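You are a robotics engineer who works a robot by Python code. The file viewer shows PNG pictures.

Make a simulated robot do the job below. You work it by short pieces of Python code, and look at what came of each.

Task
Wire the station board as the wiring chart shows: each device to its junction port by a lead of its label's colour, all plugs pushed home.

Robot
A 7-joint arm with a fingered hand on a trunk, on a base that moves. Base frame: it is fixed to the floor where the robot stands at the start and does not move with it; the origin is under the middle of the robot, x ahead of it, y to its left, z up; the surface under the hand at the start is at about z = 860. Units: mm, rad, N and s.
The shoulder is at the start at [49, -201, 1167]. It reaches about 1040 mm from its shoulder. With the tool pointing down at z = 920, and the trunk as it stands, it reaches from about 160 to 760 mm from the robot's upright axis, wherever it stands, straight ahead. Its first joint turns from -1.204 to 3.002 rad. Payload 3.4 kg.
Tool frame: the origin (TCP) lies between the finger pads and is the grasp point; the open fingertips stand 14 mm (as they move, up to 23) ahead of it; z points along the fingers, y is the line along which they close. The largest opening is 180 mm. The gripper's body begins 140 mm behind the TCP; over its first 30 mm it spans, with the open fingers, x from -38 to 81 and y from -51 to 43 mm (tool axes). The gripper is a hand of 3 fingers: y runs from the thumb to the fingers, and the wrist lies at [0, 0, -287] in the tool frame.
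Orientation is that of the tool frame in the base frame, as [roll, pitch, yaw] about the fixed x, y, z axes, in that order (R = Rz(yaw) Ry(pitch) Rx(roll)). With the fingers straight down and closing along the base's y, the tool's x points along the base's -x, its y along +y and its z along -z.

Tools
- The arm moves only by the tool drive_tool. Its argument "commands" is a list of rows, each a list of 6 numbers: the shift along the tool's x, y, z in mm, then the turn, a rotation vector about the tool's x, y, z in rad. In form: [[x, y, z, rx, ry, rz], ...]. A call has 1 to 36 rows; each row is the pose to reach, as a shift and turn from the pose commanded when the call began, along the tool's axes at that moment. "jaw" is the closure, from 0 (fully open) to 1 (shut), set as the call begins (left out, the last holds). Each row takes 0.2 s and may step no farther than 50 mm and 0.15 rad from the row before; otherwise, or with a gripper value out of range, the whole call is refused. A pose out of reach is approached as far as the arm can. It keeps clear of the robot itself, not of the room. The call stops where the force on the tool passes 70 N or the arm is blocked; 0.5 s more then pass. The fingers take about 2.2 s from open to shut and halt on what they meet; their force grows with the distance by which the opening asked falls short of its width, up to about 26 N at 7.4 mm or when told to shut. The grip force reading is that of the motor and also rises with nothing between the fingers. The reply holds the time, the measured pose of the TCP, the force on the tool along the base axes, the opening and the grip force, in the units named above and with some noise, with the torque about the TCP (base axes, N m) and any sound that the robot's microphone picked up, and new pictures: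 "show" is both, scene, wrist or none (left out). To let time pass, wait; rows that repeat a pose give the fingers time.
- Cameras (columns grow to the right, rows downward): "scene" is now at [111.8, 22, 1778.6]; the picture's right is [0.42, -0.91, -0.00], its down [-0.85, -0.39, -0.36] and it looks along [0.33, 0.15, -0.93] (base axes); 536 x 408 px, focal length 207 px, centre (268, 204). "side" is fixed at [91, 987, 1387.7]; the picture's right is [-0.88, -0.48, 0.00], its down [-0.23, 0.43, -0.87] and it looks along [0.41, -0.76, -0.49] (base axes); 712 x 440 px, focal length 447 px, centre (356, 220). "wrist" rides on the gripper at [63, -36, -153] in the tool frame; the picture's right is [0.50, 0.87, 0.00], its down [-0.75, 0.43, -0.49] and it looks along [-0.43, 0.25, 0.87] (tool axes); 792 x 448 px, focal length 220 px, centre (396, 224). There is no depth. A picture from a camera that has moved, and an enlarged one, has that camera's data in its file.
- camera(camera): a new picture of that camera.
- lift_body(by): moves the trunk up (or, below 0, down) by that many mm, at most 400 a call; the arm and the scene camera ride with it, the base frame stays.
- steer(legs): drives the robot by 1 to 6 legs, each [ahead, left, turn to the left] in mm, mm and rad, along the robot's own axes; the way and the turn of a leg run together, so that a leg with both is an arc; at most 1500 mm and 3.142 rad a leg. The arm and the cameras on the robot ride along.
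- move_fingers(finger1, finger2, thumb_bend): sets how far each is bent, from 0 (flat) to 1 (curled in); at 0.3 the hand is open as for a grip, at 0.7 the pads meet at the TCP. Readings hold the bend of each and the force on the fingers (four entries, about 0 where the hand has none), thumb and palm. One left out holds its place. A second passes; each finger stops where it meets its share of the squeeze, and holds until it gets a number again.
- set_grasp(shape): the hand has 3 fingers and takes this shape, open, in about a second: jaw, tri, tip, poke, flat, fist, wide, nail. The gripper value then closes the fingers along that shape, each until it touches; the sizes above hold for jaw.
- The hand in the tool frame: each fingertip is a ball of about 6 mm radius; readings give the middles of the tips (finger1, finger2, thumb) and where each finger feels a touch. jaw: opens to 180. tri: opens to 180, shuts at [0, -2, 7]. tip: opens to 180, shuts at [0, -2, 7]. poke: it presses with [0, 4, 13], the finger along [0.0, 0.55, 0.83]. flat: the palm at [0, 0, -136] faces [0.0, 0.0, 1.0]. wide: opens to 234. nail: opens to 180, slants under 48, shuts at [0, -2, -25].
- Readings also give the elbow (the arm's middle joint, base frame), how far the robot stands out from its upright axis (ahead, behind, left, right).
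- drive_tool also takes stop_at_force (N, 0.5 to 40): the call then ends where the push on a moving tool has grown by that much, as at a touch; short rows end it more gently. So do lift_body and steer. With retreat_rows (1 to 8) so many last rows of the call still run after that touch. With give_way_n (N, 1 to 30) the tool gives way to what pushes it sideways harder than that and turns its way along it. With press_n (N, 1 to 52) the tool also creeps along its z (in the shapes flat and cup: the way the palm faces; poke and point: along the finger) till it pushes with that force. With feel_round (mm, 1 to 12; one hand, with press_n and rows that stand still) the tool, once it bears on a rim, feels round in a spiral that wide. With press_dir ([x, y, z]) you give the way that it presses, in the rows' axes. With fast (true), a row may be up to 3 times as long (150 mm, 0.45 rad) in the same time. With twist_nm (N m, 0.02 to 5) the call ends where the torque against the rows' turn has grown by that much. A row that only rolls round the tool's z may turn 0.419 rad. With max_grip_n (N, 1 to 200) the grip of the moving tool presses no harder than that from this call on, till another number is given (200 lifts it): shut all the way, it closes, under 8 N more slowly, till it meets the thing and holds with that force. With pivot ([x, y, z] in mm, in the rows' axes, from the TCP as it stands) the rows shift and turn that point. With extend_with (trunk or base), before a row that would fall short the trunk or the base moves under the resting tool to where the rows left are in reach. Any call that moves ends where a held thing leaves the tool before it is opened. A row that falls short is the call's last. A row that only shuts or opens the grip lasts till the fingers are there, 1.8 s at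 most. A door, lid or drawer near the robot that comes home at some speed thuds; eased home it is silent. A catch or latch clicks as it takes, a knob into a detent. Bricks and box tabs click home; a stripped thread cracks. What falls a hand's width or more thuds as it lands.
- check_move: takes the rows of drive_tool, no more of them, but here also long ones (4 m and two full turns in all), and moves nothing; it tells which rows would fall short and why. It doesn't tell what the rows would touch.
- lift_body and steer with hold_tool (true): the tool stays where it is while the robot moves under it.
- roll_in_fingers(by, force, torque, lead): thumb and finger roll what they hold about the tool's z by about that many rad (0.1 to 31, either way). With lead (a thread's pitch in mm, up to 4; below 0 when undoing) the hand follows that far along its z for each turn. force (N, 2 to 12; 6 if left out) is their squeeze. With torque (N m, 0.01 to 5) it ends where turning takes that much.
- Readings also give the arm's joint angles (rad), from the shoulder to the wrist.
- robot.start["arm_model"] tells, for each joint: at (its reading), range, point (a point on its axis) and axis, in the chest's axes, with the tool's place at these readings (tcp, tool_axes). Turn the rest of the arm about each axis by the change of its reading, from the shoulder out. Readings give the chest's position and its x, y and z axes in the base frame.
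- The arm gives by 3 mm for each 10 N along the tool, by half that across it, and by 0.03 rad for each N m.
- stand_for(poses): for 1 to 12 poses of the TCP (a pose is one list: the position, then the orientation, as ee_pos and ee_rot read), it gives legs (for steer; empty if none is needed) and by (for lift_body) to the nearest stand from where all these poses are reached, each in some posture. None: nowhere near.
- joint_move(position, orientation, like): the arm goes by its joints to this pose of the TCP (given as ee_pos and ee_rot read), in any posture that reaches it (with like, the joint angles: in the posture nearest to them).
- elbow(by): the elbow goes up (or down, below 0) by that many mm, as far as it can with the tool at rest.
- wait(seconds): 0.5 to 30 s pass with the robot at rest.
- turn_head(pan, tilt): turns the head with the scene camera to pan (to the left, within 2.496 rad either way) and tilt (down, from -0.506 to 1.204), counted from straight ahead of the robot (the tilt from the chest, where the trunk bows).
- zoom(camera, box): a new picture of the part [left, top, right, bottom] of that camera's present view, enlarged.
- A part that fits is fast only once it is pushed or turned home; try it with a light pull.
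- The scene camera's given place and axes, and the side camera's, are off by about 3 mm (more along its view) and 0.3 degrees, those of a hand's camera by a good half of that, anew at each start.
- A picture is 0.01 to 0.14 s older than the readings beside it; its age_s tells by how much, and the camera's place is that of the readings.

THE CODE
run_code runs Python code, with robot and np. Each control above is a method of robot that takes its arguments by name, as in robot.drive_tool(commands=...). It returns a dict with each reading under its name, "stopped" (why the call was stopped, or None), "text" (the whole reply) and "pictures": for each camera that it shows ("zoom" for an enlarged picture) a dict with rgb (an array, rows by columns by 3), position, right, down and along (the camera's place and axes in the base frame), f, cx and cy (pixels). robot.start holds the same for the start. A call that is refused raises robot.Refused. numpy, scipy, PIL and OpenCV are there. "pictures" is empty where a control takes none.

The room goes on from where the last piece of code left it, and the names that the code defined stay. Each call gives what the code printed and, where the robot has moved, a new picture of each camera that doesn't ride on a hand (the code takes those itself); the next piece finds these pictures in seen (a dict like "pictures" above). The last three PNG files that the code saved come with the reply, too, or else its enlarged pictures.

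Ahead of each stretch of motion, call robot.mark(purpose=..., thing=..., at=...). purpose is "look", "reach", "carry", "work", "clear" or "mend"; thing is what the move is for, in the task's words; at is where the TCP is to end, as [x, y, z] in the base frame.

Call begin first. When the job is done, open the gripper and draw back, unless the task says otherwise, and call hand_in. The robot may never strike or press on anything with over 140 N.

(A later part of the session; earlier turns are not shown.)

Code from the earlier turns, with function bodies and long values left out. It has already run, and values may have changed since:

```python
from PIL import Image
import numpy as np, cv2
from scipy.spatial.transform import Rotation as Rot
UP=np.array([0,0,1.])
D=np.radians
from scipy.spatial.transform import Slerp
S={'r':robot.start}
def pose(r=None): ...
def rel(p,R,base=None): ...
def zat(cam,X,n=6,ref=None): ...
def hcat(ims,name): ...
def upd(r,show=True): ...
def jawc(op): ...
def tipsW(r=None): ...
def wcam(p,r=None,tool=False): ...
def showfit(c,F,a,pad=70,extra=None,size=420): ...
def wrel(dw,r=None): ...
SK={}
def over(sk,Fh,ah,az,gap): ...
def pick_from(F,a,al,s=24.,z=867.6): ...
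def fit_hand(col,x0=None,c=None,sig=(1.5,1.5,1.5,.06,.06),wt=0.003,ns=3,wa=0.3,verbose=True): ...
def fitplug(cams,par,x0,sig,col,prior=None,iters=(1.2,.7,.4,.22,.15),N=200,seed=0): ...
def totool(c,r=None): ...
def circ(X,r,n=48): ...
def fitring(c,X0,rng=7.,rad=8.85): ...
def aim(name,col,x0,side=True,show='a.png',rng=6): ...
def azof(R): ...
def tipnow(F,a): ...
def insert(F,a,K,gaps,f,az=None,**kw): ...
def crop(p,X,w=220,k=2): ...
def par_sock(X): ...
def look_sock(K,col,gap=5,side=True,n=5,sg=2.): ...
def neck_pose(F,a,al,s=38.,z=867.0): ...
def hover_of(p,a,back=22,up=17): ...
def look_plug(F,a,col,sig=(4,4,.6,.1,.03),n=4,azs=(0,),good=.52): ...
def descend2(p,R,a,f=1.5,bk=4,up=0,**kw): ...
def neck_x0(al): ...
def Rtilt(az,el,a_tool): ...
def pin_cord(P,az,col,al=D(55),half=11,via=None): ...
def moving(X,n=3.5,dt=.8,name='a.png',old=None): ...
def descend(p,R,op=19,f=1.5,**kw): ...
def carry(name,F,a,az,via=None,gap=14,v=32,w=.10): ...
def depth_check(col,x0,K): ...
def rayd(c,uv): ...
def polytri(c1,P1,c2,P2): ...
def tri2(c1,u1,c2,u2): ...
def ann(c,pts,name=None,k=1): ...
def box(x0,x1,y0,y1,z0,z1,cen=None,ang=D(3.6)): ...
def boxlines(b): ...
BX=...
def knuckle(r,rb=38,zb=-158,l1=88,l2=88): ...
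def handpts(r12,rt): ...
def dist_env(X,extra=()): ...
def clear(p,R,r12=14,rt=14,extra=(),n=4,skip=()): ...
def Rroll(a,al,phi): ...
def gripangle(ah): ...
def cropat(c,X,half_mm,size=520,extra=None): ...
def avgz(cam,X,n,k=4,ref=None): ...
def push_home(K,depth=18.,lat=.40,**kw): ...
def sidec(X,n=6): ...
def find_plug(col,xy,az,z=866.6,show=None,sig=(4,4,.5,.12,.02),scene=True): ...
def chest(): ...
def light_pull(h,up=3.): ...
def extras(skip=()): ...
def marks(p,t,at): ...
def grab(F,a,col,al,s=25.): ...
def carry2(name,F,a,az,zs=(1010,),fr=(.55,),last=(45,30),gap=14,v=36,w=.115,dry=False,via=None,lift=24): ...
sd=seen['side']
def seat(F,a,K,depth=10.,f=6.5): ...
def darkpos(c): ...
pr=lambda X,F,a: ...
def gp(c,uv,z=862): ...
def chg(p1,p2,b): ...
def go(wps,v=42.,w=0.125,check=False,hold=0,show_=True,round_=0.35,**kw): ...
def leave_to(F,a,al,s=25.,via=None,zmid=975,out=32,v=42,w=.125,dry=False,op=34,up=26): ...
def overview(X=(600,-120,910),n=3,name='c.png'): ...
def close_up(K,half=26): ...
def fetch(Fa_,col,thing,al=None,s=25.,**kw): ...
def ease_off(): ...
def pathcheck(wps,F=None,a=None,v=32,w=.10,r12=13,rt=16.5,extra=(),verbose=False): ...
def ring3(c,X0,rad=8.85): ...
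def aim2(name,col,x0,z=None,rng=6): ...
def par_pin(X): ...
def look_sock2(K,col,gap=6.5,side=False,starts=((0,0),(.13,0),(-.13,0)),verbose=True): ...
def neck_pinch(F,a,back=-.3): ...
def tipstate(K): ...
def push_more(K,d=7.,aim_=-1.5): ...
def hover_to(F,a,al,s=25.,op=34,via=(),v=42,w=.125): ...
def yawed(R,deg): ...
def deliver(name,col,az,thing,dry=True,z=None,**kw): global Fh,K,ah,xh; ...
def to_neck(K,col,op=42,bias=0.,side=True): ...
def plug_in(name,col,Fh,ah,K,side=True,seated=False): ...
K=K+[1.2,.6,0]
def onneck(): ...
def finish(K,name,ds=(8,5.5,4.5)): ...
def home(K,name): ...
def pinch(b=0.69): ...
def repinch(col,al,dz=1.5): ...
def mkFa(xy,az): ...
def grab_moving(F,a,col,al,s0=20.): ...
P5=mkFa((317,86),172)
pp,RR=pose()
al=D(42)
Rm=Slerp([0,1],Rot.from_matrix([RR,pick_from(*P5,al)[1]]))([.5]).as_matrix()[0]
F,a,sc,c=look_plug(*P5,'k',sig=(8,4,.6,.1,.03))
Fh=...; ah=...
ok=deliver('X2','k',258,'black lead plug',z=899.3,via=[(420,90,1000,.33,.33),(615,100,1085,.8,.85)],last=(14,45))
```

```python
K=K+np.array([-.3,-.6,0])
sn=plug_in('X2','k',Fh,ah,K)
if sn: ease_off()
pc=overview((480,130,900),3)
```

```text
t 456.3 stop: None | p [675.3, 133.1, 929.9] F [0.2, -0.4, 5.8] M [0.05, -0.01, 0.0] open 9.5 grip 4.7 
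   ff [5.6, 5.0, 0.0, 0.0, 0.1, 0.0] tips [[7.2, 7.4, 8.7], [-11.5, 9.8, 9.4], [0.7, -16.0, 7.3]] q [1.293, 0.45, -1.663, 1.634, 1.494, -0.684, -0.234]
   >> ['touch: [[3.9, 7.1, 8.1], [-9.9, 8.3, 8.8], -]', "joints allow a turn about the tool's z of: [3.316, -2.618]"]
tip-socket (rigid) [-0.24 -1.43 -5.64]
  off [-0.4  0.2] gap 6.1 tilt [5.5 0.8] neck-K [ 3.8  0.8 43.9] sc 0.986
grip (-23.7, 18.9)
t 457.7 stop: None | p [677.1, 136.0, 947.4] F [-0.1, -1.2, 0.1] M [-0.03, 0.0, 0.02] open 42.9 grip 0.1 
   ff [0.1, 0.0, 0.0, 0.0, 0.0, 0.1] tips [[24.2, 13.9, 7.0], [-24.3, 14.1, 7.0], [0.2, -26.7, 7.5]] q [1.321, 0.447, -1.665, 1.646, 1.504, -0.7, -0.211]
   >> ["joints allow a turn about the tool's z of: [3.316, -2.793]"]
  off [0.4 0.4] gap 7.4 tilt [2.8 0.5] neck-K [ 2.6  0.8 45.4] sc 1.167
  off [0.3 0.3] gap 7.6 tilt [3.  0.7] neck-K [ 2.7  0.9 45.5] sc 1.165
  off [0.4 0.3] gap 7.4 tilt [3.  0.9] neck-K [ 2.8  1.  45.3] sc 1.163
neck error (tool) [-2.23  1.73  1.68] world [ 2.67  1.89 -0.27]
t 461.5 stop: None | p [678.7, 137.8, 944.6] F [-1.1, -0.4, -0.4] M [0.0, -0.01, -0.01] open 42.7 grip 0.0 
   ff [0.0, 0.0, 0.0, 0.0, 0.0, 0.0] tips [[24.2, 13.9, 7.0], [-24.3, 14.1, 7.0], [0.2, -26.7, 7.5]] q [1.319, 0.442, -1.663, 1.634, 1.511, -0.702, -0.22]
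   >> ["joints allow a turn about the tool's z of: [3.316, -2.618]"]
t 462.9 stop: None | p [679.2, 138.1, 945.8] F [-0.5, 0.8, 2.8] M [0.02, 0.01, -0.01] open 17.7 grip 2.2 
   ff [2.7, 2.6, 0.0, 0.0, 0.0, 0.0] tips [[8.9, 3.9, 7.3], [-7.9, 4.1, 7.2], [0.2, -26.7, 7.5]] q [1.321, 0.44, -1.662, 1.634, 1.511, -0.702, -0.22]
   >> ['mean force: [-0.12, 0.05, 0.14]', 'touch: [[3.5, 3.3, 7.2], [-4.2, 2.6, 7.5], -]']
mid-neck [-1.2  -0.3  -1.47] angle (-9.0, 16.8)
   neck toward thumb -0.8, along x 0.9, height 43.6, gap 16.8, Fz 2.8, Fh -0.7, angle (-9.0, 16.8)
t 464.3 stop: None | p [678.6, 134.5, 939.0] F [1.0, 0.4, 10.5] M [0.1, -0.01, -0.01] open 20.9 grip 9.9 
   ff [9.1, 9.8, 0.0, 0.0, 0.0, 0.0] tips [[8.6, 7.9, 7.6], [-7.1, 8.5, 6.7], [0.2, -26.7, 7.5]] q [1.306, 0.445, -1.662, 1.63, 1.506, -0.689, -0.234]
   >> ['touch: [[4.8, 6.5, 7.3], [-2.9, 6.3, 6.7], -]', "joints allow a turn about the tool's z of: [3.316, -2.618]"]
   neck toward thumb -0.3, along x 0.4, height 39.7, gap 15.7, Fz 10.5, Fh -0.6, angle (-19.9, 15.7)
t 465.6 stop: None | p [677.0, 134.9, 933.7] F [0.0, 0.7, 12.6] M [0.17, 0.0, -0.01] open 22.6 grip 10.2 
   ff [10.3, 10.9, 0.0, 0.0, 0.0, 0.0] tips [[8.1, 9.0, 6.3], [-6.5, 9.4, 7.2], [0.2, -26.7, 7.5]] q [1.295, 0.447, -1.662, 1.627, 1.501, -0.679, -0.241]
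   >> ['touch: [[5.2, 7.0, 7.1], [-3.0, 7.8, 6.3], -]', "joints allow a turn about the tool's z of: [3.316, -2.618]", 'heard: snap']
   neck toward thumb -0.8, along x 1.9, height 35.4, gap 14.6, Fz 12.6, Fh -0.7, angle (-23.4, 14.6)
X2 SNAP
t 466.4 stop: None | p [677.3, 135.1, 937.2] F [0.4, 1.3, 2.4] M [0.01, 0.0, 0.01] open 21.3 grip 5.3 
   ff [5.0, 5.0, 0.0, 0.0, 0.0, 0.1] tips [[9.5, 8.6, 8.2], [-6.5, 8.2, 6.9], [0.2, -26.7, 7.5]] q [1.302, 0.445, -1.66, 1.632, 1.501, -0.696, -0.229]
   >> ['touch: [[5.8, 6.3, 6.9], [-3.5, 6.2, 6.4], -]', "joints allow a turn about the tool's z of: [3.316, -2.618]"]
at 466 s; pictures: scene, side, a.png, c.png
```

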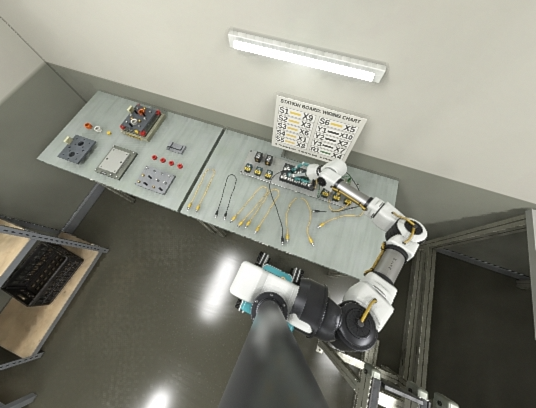

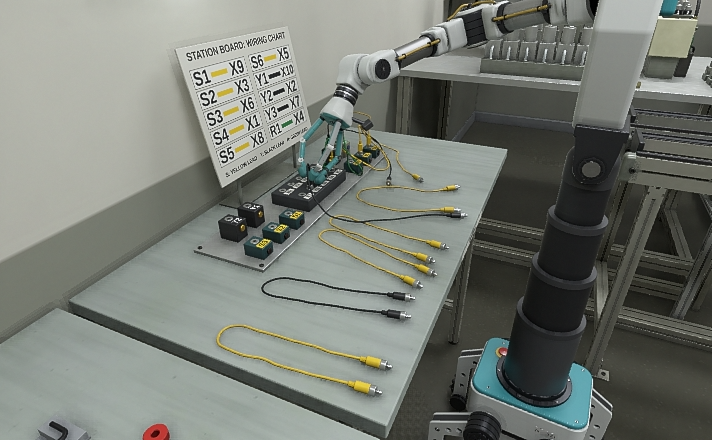

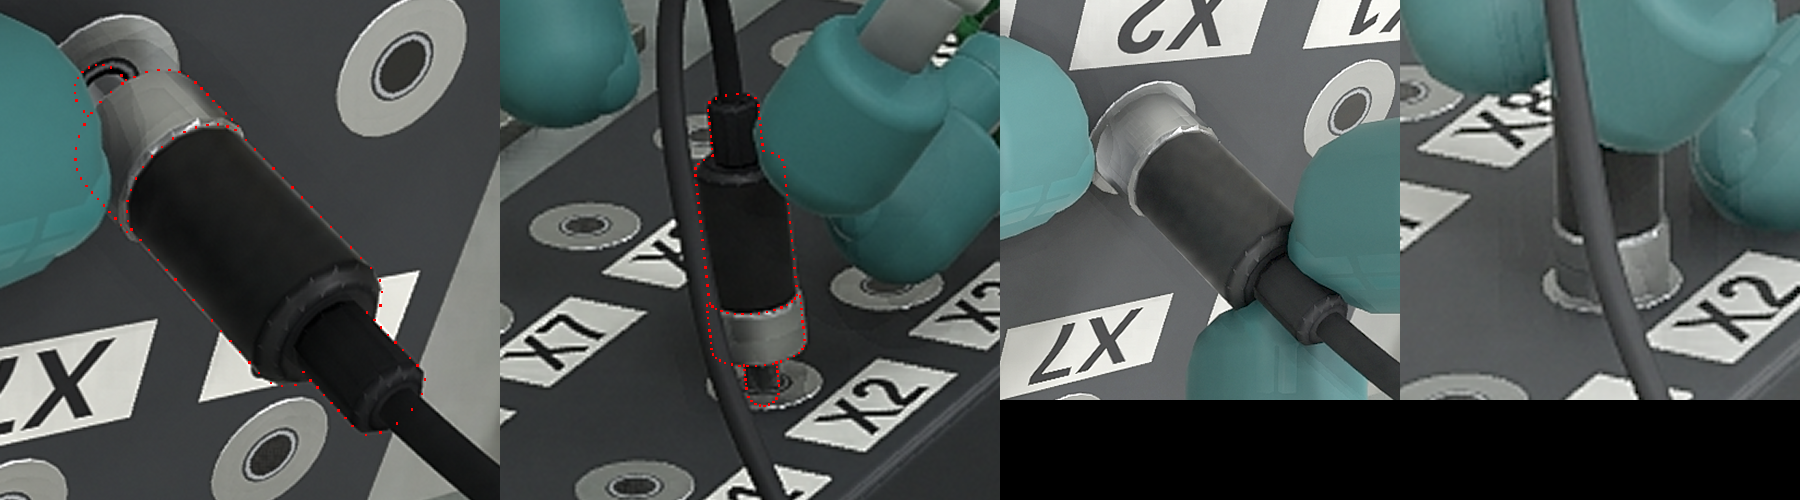

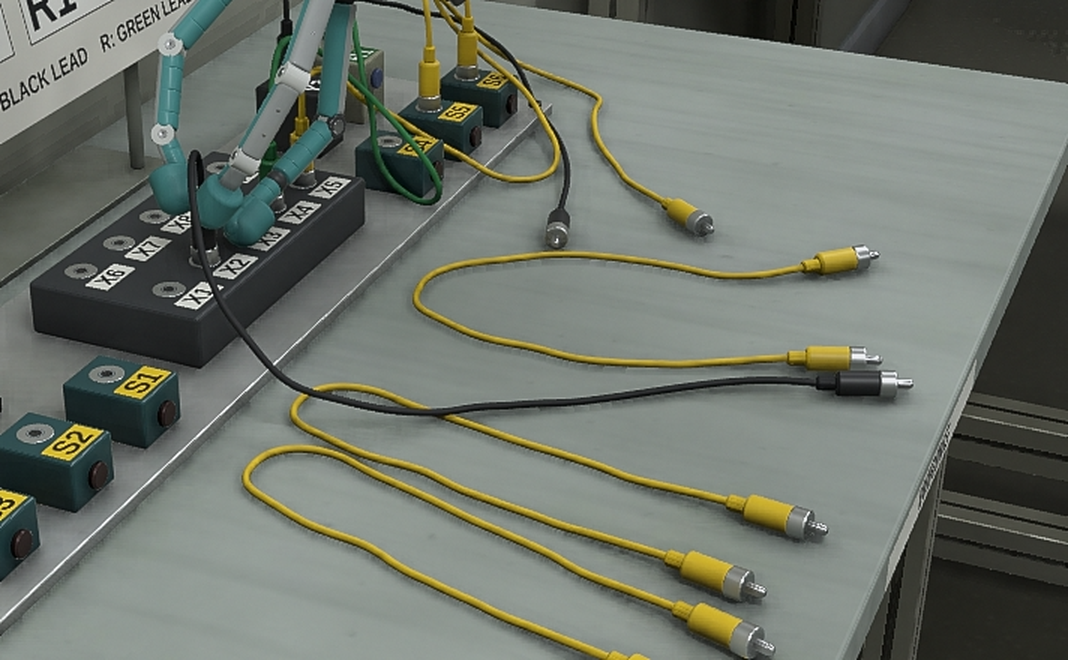

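```python
for k,b in (('S1','S4'),('S2','S4'),('S3','S4'),('Y1','Y3'),('Y2','Y3')):
    BX[k]=dict(c=np.array([SK[k][0]-8,SK[k][1]-1,BX[b]['c'][2]]),h=BX[b]['h'].copy(),R=BX[b]['R'].copy())
pk=gp(pc,np.array([862,383])/1.5,866.5); py=gp(pc,np.array([838,358])/1.5,866.5); print(pk,py)
for uv in((778,517),(718,575),(725,630)): print(gp(pc,np.array(uv)/1.5,866.5))
for uv in((300,400),(255,480),(420,295),(430,410),(320,392)): print('cord',gp(pc,np.array(uv)/1.5,862))
sh=[]; Fk=find_plug('k',pk[:2],205,show=sh); Fy=find_plug('y',py[:2],205,show=sh); hcat(sh,'a.png')
print(np.cross(Fk[1],Fy[0]-Fk[0])[2],(Fy[0]-Fk[0])@Fk[1])
```

```text
[326.2   44.07 866.5 ] [346.37  22.83 866.5 ]
[321.33 191.91 866.5 ]
[329.04 251.67 866.5 ]
[311.08 290.31 866.5 ]
cord [585.68 196.47 862.  ]
cord [563.46 276.42 862.  ]
cord [588.64  55.69 862.  ]
cord [519.79 173.02 862.  ]
cord [580.77 183.9  862.  ]
k mid [324.3  45.5 866.3] az 205.4 el 1.1 sc 1.29 [3.9 2.2]
y mid [347.3  24.9 865.8] az 203.0 el -1.2 sc 1.24 [2.7 1.4]
-27.813261429532243 11.99407930897379
at 466 s; pictures: a.png
```

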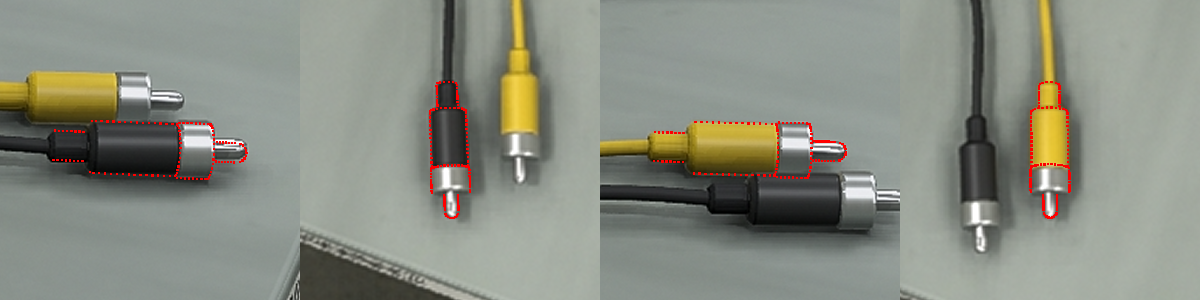

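```python
Fa=(Fk[0]-Fk[1]*2,Fk[1])
pl=leave_to(*Fa,D(42),dry=True,zmid=985)
if S['reach'].startswith('every'):
    xh,Fh,ah,ga=fetch(Fa,'k','black lead, second plug',al=D(42),zmid=985)
pc=overview((480,130,900),3)
```

```text
17 rows; [(11.6, 'plugX4', 'th', 0), (13.0, 'plugX2', 'f2tip', 0), (26.5, 'J', 'thtip', 0), (159.6, 'plugX5', 'f2', 9)] every row is in reach
t 470.4 stop: None | p [336.8, 57.6, 900.5] F [-0.2, -0.5, 0.6] M [0.04, -0.02, -0.01] open 33.8 grip 0.1 
   ff [0.0, 0.0, 0.1, 0.1, 0.1, 0.1] tips [[20.4, 11.4, 7.1], [-20.6, 12.2, 6.7], [0.0, -22.8, 7.6]] q [1.36, 0.01, -1.881, 1.569, 2.101, -1.637, 1.094]
   >> ["joints allow a turn about the tool's z of: [2.443, -4.189]"]
plug mid [322.82  45.49 865.78] az/el [204.52 358.87] sc 0.64 1
t 472.1 stop: stopped in row 6: the force on the tool changed by as much as was asked; the commanded pose now lies on the row's line, as far along as the tool got | p [332.7, 50.5, 885.1] F [0.2, 0.0, 1.9] M [-0.01, -0.03, 0.0] open 18.8 grip 0.2 
   ff [0.0, 1.7, 0.0, 0.0, 0.0, 0.0] tips [[14.1, 8.4, 7.3], [-13.2, 7.3, 7.9], [-0.3, -15.7, 6.3]] q [1.342, 0.028, -1.904, 1.576, 2.086, -1.609, 1.077]
   >> ['touch: [-, [-24.4, 13.7, 3.6], -]', "joints allow a turn about the tool's z of: [2.443, -4.189]", "stopped in row 6: the force on the tool changed by as much as was asked; the commanded pose now lies on the row's line, as far along as the tool got"]
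tips [[326.9, 63.4, 874.0], [337.3, 38.2, 874.3]]
t 473.6 stop: None | p [333.0, 50.3, 885.6] F [-0.9, -1.3, 3.8] M [-0.07, 0.01, -0.01] open 5.5 grip 3.1 
   ff [2.1, 3.6, 0.1, 0.1, 0.0, 0.0] tips [[7.1, 3.9, 7.0], [-7.5, 3.3, 7.0], [-0.3, -15.7, 6.3]] q [1.342, 0.03, -1.904, 1.576, 2.086, -1.609, 1.077]
   >> ['mean force: [0.03, 0.05, 1.11]', 'touch: [[4.5, 7.1, 15.1], [-5.3, 5.8, 13.3], -]']
[[327.6, 55.7, 878.1], [333.4, 42.3, 878.4]]
hand fit [ 1.11 10.68 11.13] yaw/al [-1.08 37.09] s_pinch 23.0 high 8.1 sc 0.426 tip [ 0.48 -9.52 37.85] others [([-1.1, 37.1], 0.426)]
grip angle (70.1, 14.6)
at 475 s; pictures: scene, side, b.png, a.png, c.png
```

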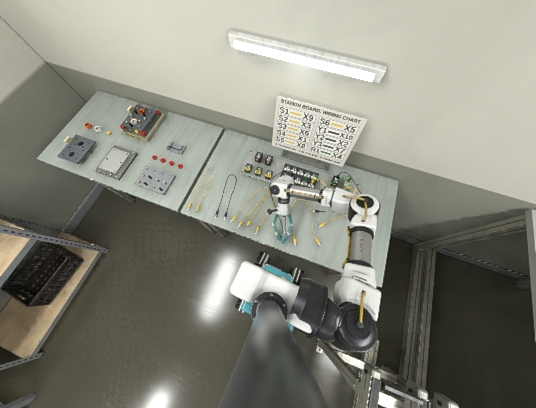

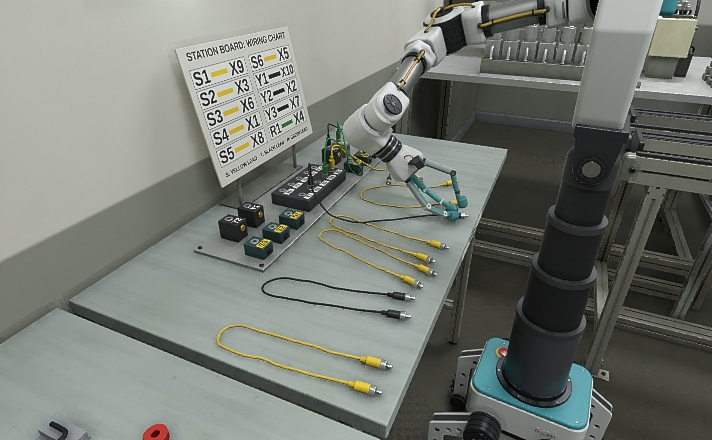

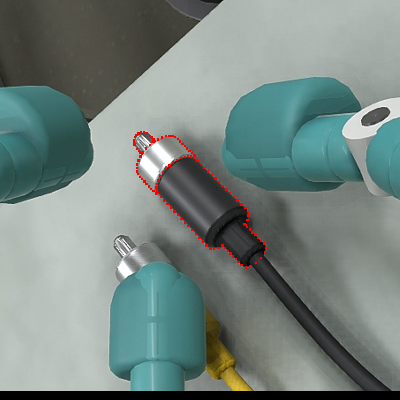

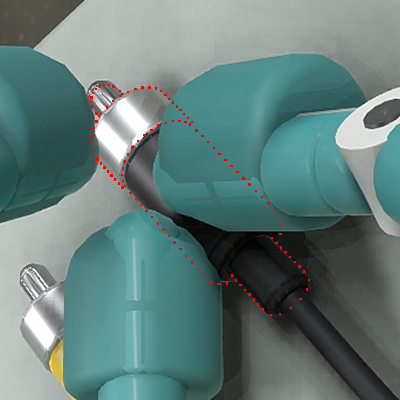

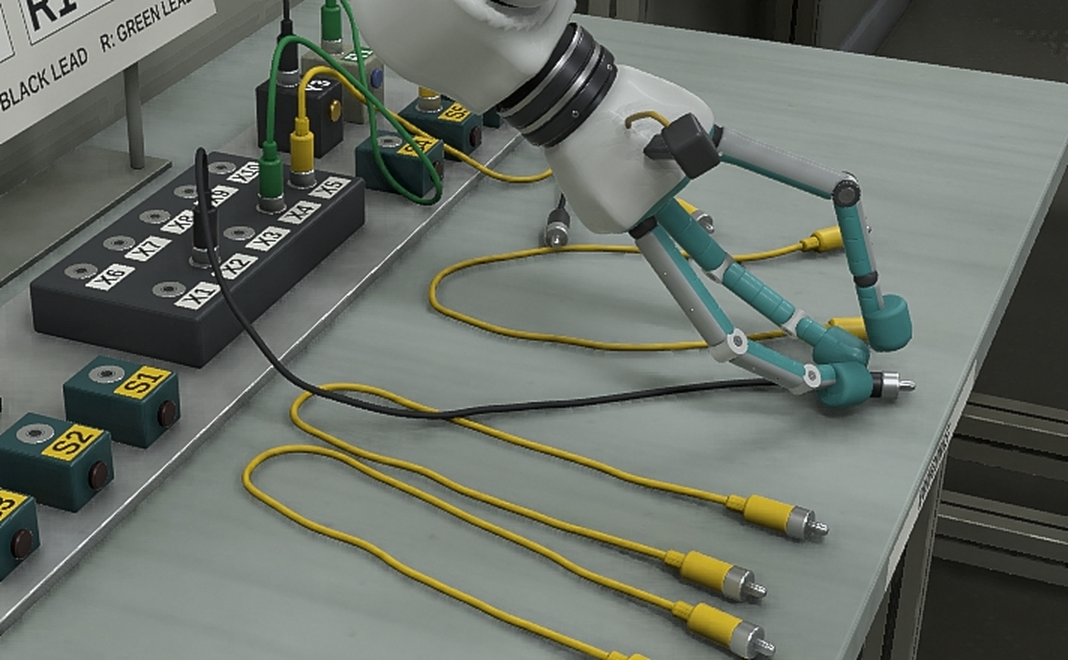

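```python
marks('mend','black lead, second plug: pinch it lower',pose()[0]-UP*7)
pp,RR=pose(); a_=RR@ah; a_[2]=0; a_/=np.linalg.norm(a_)
r=upd(robot.drive_tool(commands=[wrel([0,0,.5])]+[wrel(a_*min(1.5,.4*i)-UP*k) for i,k in enumerate((0,1.5,3.2,4.6,5.6,6.4,7.1,7.8,8.5,9.2,9.9,10.6))],jaw=jawc(19),stop_at_force=1.8))
print('tips',tipsW()[:2].round(1).tolist())
r=pinch(); xh,Fh,ah,c=fit_hand('k',x0=[0,6,9.5,0,D(42)],ns=2); ga=gripangle(ah); print('grip angle',ga)
hcat([showfit(c,Fh,ah,size=400,pad=150)],'a.png'); pc=overview((480,130,900),3)
```

```text
t 478.5 stop: stopped in row 13: the force on the tool changed by as much as was asked; the commanded pose now lies on the row's line, as far along as the tool got | p [332.9, 51.0, 877.6] F [0.0, 0.0, 1.5] M [0.01, 0.03, 0.01] open 19.6 grip 0.1 
   ff [1.1, 1.3, 0.0, 0.1, 0.1, 0.1] tips [[13.5, 6.9, 6.5], [-13.2, 6.9, 7.0], [-0.5, -15.7, 7.0]] q [1.326, 0.021, -1.909, 1.555, 2.073, -1.609, 1.065]
   >> ['touch: [[11.7, 10.3, 14.1], [-10.4, 10.0, 13.8], -]', "joints allow a turn about the tool's z of: [2.443, -4.189]", "stopped in row 13: the force on the tool changed by as much as was asked; the commanded pose now lies on the row's line, as far along as the tool got"]
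tips [[327.0, 63.2, 868.2], [337.9, 38.8, 867.7]]
t 480.0 stop: None | p [332.9, 51.0, 877.1] F [0.2, 0.1, -0.2] M [0.05, 0.01, 0.0] open 8.6 grip 3.9 
   ff [3.4, 3.7, 0.1, 0.1, 0.0, 0.0] tips [[9.9, 4.7, 7.6], [-13.4, 5.9, 8.5], [-0.5, -15.7, 7.0]] q [1.326, 0.021, -1.909, 1.555, 2.072, -1.607, 1.065]
   >> ['mean force: [0.13, 0.12, 1.18]', 'touch: [[5.0, 3.5, 8.8], [-8.6, 5.1, 9.1], -]']
[[326.4, 59.0, 868.6], [336.3, 37.9, 867.0]]
hand fit [-1.68  3.32 11.84] yaw/al [ 4.82 40.64] s_pinch 28.2 high 1.0 sc 0.454 tip [  1.14 -18.42  37.17] others [([4.3, 40.3], 0.441)]
grip angle (-2.0, 23.3)
at 482 s; pictures: scene, side, a.png, c.png
```

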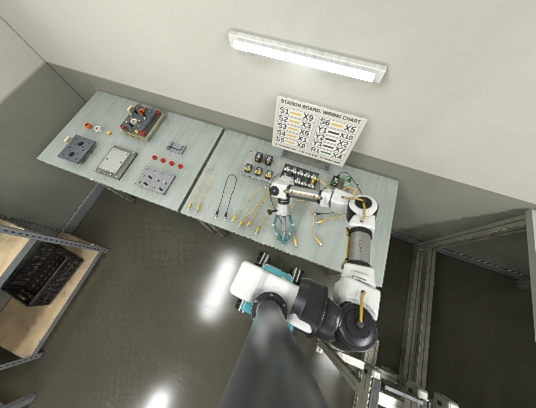

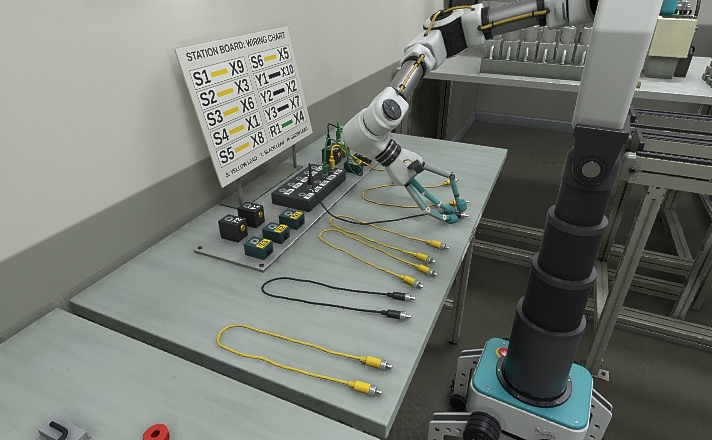

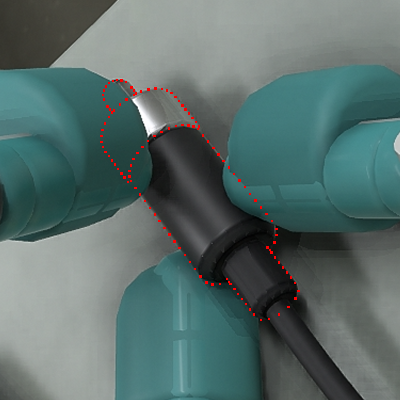

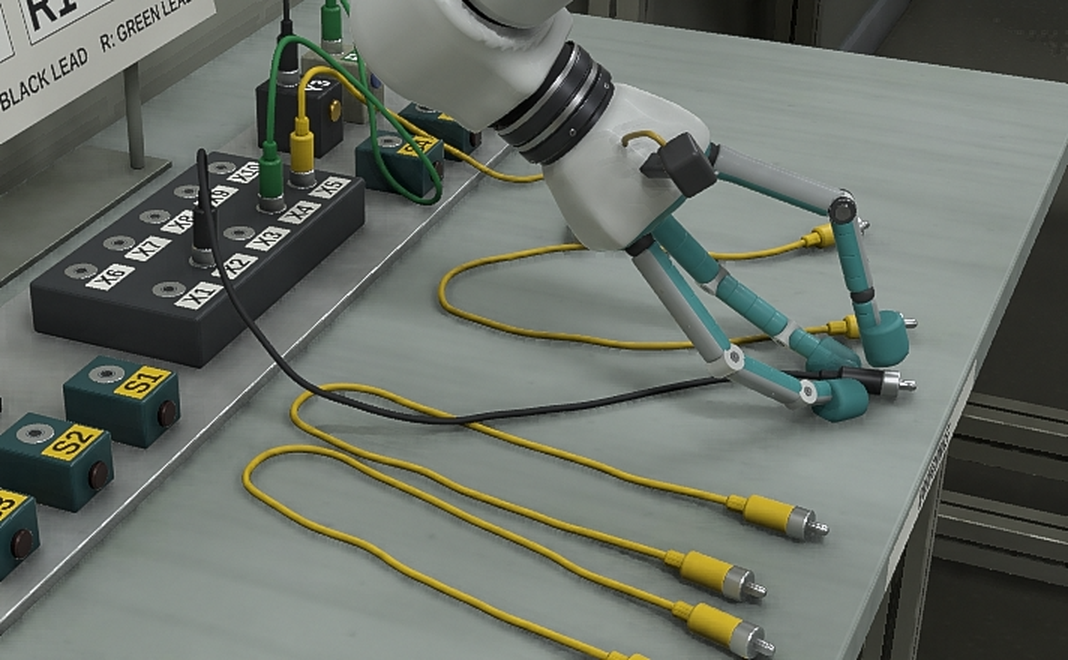

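```python
import time
p_old=pc
pc=zat('side',[480,130,900],3,ref=sd); t0=time.time()
time.sleep(2.0)
pc2=zat('side',[480,130,900],3,ref=sd)
def dimg(a,b): return Image.fromarray(np.clip(128+(a['rgb'].astype(int)-b['rgb']),0,255).astype(np.uint8)).resize((1068,660))
dimg(pc2,p_old).save('a.png')
c=wcam(robot.camera(camera='wrist')['pictures']['wrist']); Image.fromarray(c['rgb']).save('b.png')
print(gp(pc2,np.array([875,323])/1.5,866.5),gp(pc2,np.array([835,232])/1.5,866.5))
Image.fromarray(pc2['rgb']).resize((1068,660),Image.LANCZOS).save('c.png')
```

```text
[341.04 -27.63 866.5 ] [ 399.59 -135.74  866.5 ]
at 482 s; pictures: a.png, b.png, c.png
```

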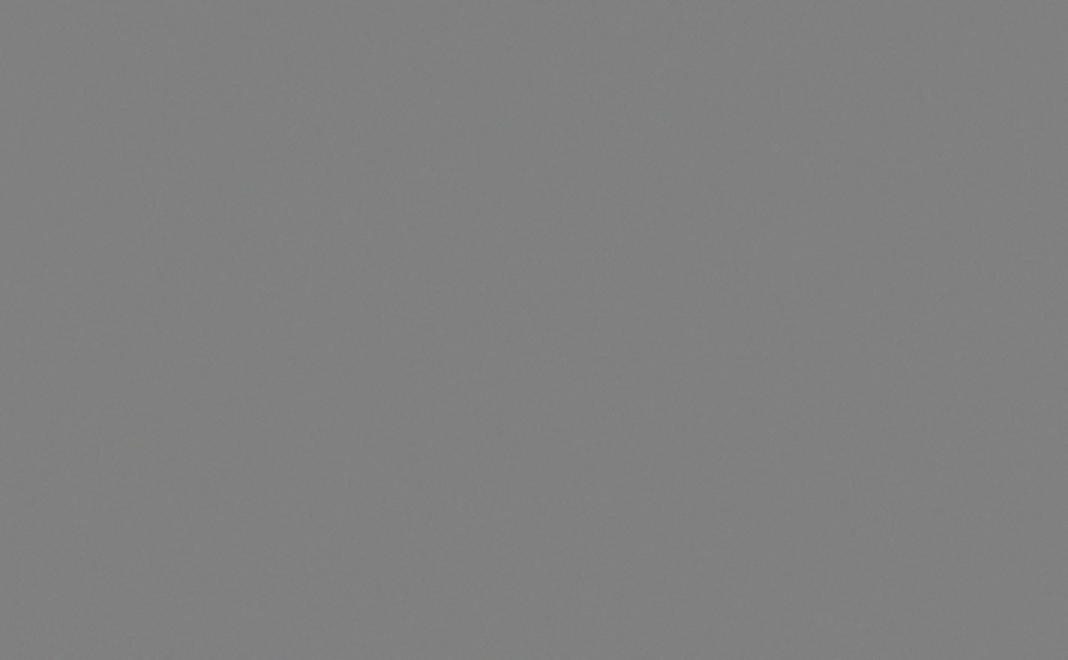

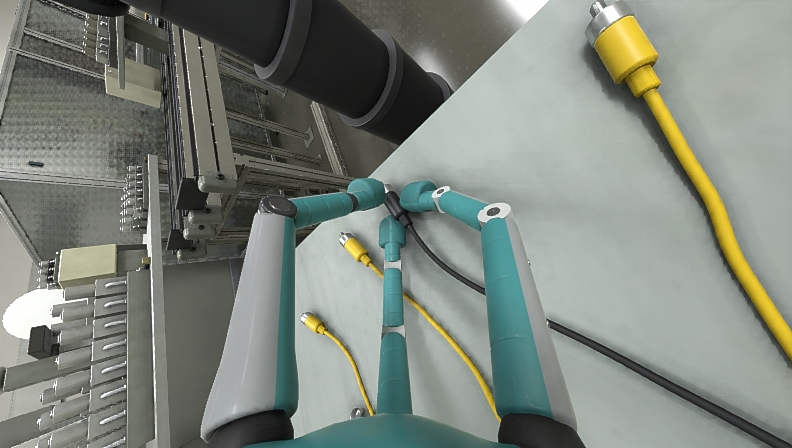

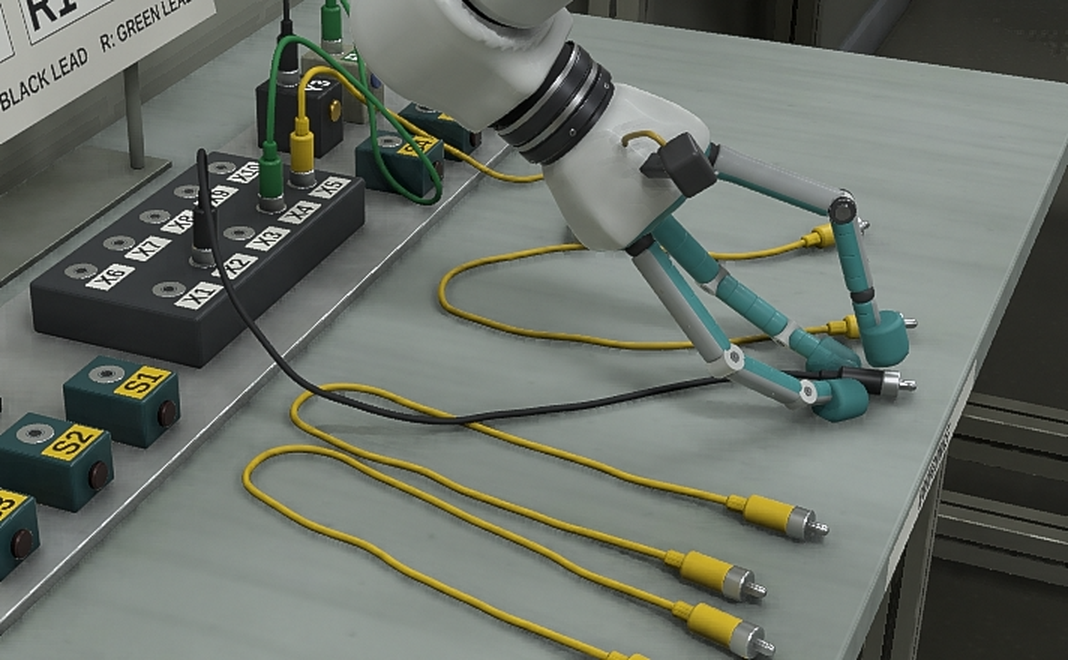

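```python
pp,RR=pose()
def blend(RA,RB,t,ty):
    a0=azof(RA); da=(azof(RB)-a0+np.pi)%(2*np.pi)-np.pi; Rz=lambda x: Rot.from_euler('z',x).as_matrix()
    return Rz(da*ty)@Slerp([0,1],Rot.from_matrix([RA,Rz(-da)@RB]))([t]).as_matrix()[0]
for az in(100,110,118):
    p,R=over(SK['Y2'],Fh,ah,D(az),14); sh_=np.array([0,370.,0])
    w1=[(pp+UP*24,blend(RR,R,.03,0)),(np.array([420,45,1030.]),blend(RR,R,.45,.1)),(np.array([520,50,1160.]),blend(RR,R,.85,.3))]
    w2=[(np.array([505,415,1030.]),blend(RR,R,.95,.65)),(np.array([590,395,975.]),blend(RR,R,1,.85)),(p+[-45,4,10],R),(p,R),(p-UP*35,R)]
    t=robot.check_move(commands=[[float(x) for x in rel(*q)] for q in w1+[(q-sh_,Q) for q,Q in w2]])['text']; print(az,p.round(),t); print(clear(p-UP*30,R,13,16,extra=extras(),n=3))
print(S['r'].keys())
```

```text
100 [734. 386. 966.] would fall short: row 7, 8 (row 7: joint 2 at its end (1 is at the shoulder); short by 16.0 mm and 0.0 rad; the last pose is in reach with the trunk moved by -100.0 mm; with extend_with the robot looks for a place from which the rows are in reach)
fingertips at the last pose, as now bent (base frame): [[745.0, 8.0, 928.0], [722.0, 5.0, 929.0], [733.0, 24.0, 915.0]]
[(3.0, 'Y2', 'thtip'), (45.6, 'Y1', 'f2tip'), (46.0, 'plate', 'thtip')]
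110 [733. 386. 966.] every row is in reach
fingertips at the last pose, as now bent (base frame): [[744.0, 10.0, 928.0], [722.0, 2.0, 929.0], [730.0, 23.0, 915.0]]
[(3.0, 'Y2', 'thtip'), (44.6, 'Y1', 'f2tip'), (46.0, 'plate', 'thtip')]
118 [731. 386. 966.] every row is in reach
fingertips at the last pose, as now bent (base frame): [[744.0, 11.0, 928.0], [723.0, 1.0, 929.0], [727.0, 22.0, 915.0]]
[(3.0, 'Y2', 'thtip'), (43.8, 'Y1', 'f2tip'), (46.0, 'plate', 'thtip')]
dict_keys(['stopped', 'text', 'time', 'ee_pos', 'ee_rot', 'force', 'mean force', 'moment', 'opening', 'grip_force', 'shape', 'bend', 'finger forces', 'fingertips', 'touch', 'joint angles', 'elbow', 'trunk travel left (down, up)', 'robot x, y, heading', 'stands out', 'chest position', 'chest axes', 'head pan, tilt', 'pictures'])
at 482 s; pictures: scene, side
```

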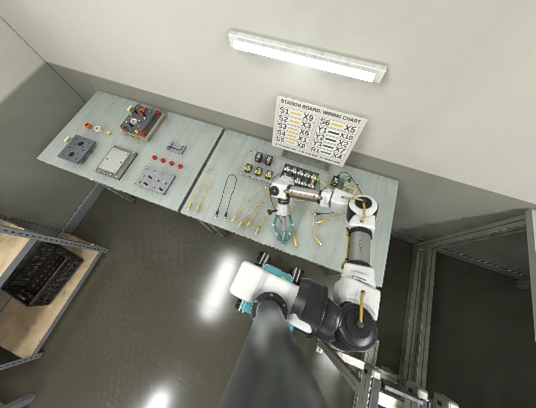

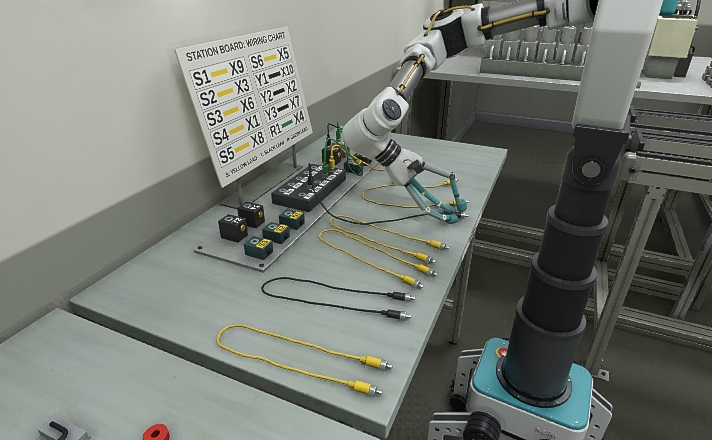

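```python
pY,RY=over(SK['Y2'],Fh,ah,D(116),14); pp,RR=pose()
w1=[(pp+UP*24+np.array([3,0,0]),blend(RR,RY,.03,0)),(np.array([420,50,1030.]),blend(RR,RY,.45,.1)),(np.array([520,55,1160.]),blend(RR,RY,.85,.3))]
marks('carry','black lead plug to Y2',pY)
r=go(w1,v=36,w=.115); print(gripangle(ah))
p_old=pc2; pc=overview((480,130,900),3); dimg(pc,p_old).save('a.png'); print(r['robot x, y, heading'],r['stands out'])
```

```text
t 484.9 stop: None | p [521.2, 55.0, 1158.7] F [0.0, 0.2, -0.7] M [0.02, 0.0, -0.02] open 8.6 grip 3.9 
   ff [3.6, 3.7, 0.0, 0.0, 0.1, 0.0] tips [[8.1, 5.8, 7.8], [-15.0, 5.2, 9.3], [-0.5, -15.7, 7.0]] q [2.03, 0.272, -1.782, 2.334, 1.436, -1.497, 2.061]
   >> ['touch: [[2.5, 6.0, 7.9], [-10.1, 5.0, 8.0], -]', "joints allow a turn about the tool's z of: [0.873, -5.061]"]
(-4.3, 23.2)
[68.7, 0.7, 0.002] [472.0, 262.0, 237.0, 355.0]
at 485 s; pictures: scene, side, c.png, a.png
```

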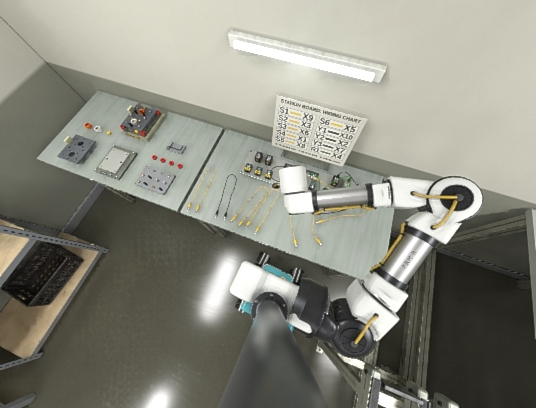

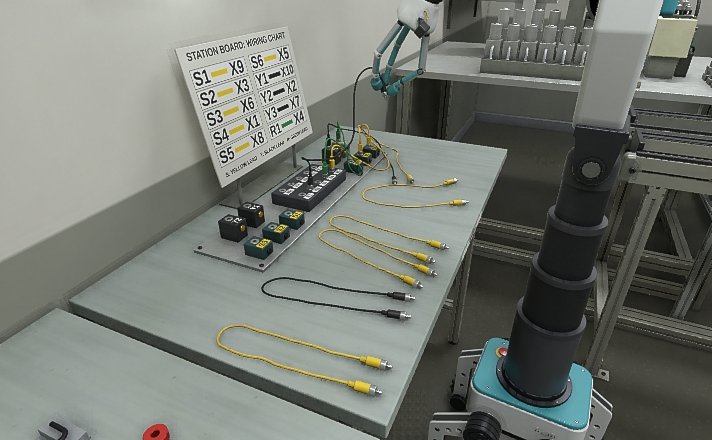

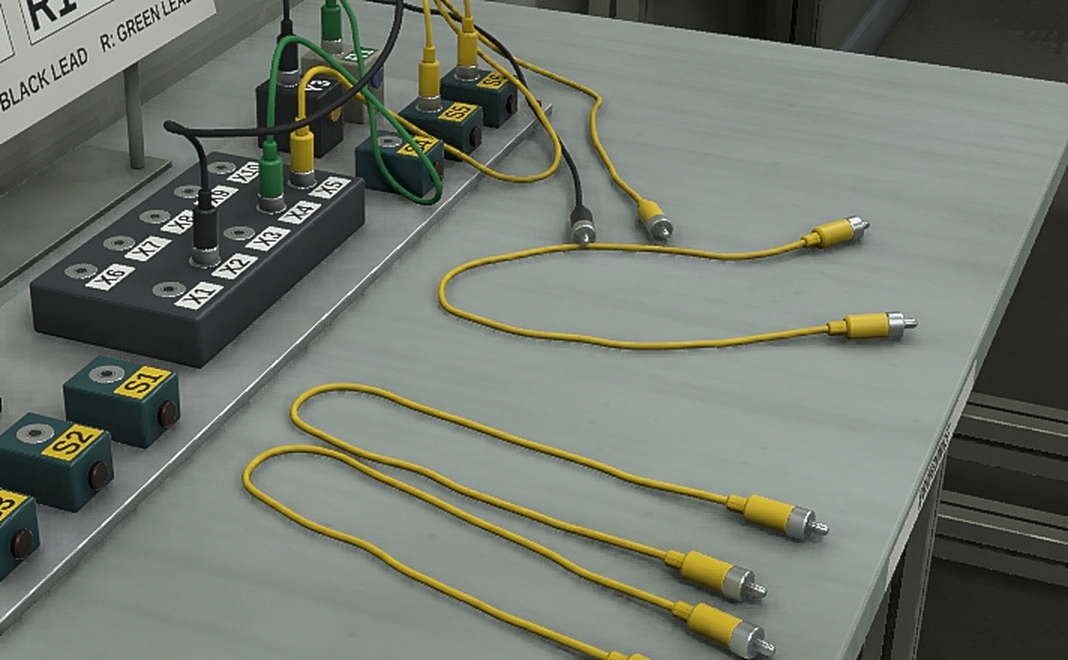

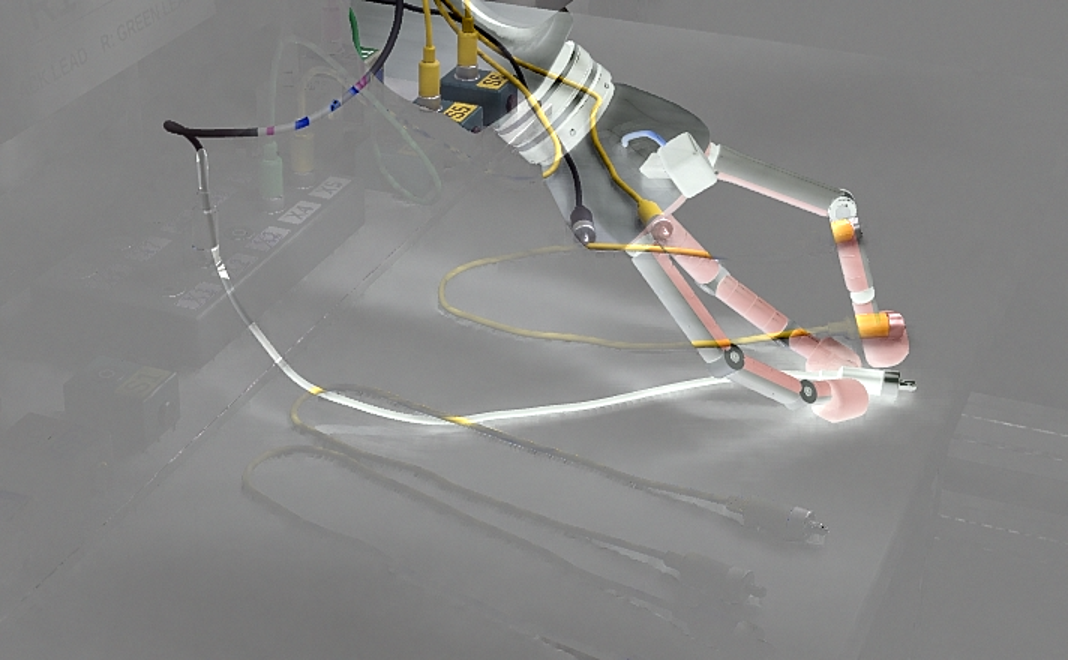

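```python
r=upd(robot.steer(legs=[[0,360,0]])); print(r['robot x, y, heading'],gripangle(ah))
p_old=pc; pc=overview((520,220,930),2)
```

```text
t 491.8 stop: stopped in leg 1: the robot was blocked (the scanner: something stands in the base's way); the commanded pose is now the measured one | p [520.5, 399.2, 1157.6] F [0.2, 0.1, 0.1] M [-0.02, 0.0, -0.03] open 8.7 grip 4.0 
   ff [3.7, 3.6, 0.1, 0.0, 0.1, 0.1] tips [[6.5, 5.7, 8.3], [-15.0, 5.2, 9.3], [-0.5, -15.7, 7.0]] q [2.03, 0.269, -1.782, 2.332, 1.44, -1.499, 2.059]
   >> ['touch: [[2.9, 6.0, 8.7], [-11.0, 5.1, 8.6], -]', 'stops so far: 1', "stopped in leg 1: the robot was blocked (the scanner: something stands in the base's way); the commanded pose is now the measured one"]
[70.2, 343.7, 0.002] (-0.3, 21.5)
at 492 s; pictures: scene, side, c.png
```

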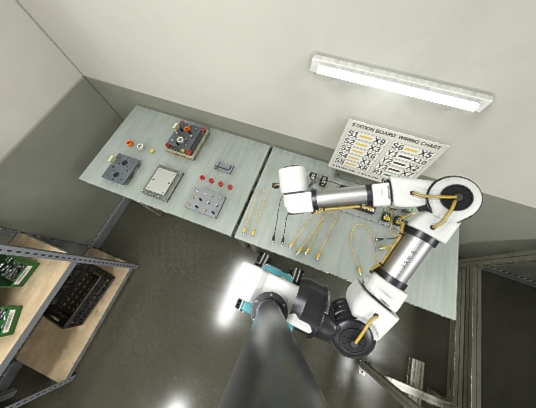

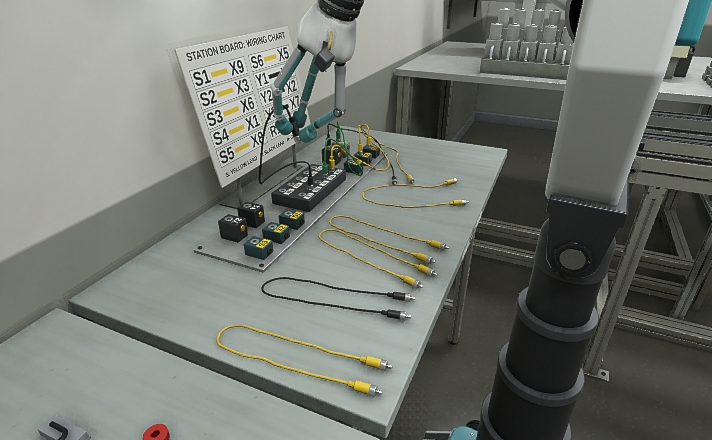

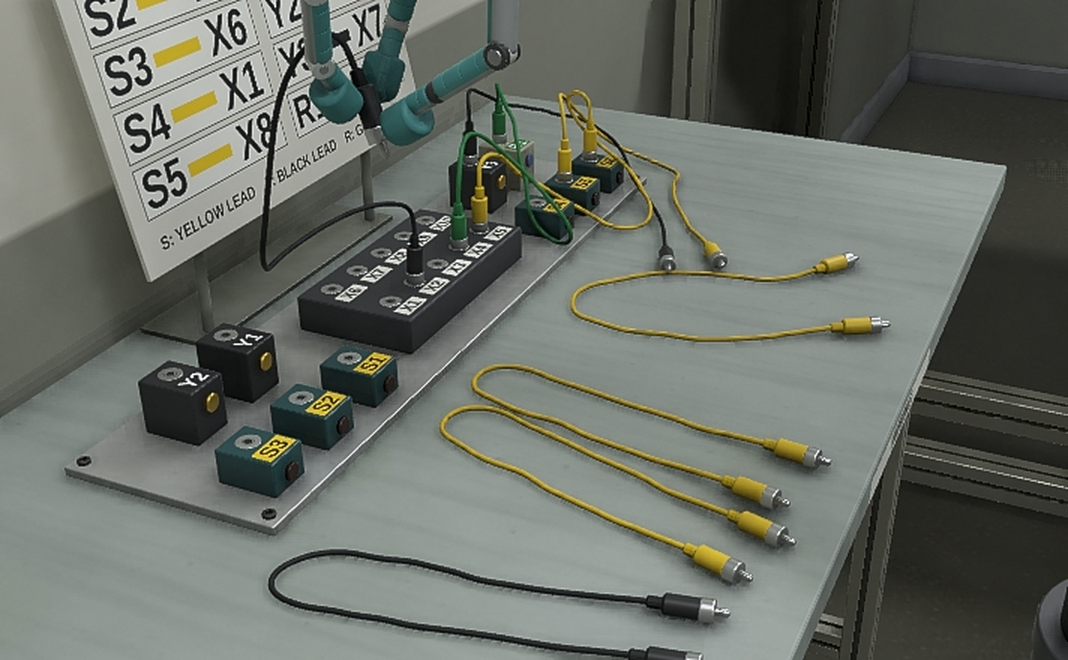

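```python
xh2,Fh2,ah2,c=fit_hand('k',x0=xh,ns=3,wa=.05,sig=(2,2,2,.1,.1)); showfit(c,Fh2,ah2,size=600,pad=120).save('a.png'); print(gripangle(ah2))
pp,RR=pose()
for az in(116,122):
    p,R=over(SK['Y2'],Fh2,ah2,D(az),14)
    w2=[(np.array([505,412,1040.]),blend(RR,R,.6,.5)),(np.array([590,398,978.]),blend(RR,R,1,.85)),(p+[-45,3,8],R),(p,R),(p-UP*35,R)]
    pl=pathcheck(w2,Fh2,ah2,v=36,w=.115,extra=extras())
```

```text
hand fit [-3.69  3.47 10.51] yaw/al [ 7.16 49.14] s_pinch 26.7 high -0.0 sc 0.464 tip [  0.48 -21.67  32.26] others [([7.2, 49.1], 0.464), ([2.4, 38.7], 0.455)]
(-0.7, 21.5)
15 rows; [(-18.5, 'Y2', 'plug', 14), (38.4, 'S3', 'plug', 10), (42.0, 'Y1', 'f2tip', 14), (65.8, 'S2', 'thtip', 11)] would fall short: row 14, 15 (row 14: joint 2 at its end (1 is at the shoulder); short by 25.0 mm and 0.0 rad; the last pose is in reach with the trunk moved by -50.0 mm; with extend_with the robot looks for a place from which the rows are in reach)
fingertips at the last pose, as now bent (base frame): [[744.0, 381.0, 927.0], [724.0, 371.0, 929.0], [729.0, 391.0, 912.0]]
14 rows; [(-18.5, 'Y2', 'plug', 13), (38.6, 'S3', 'plug', 9), (41.4, 'Y1', 'f2tip', 13), (64.8, 'S2', 'thtip', 10)] every row is in reach
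at 492 s; pictures: scene, side, a.png
```

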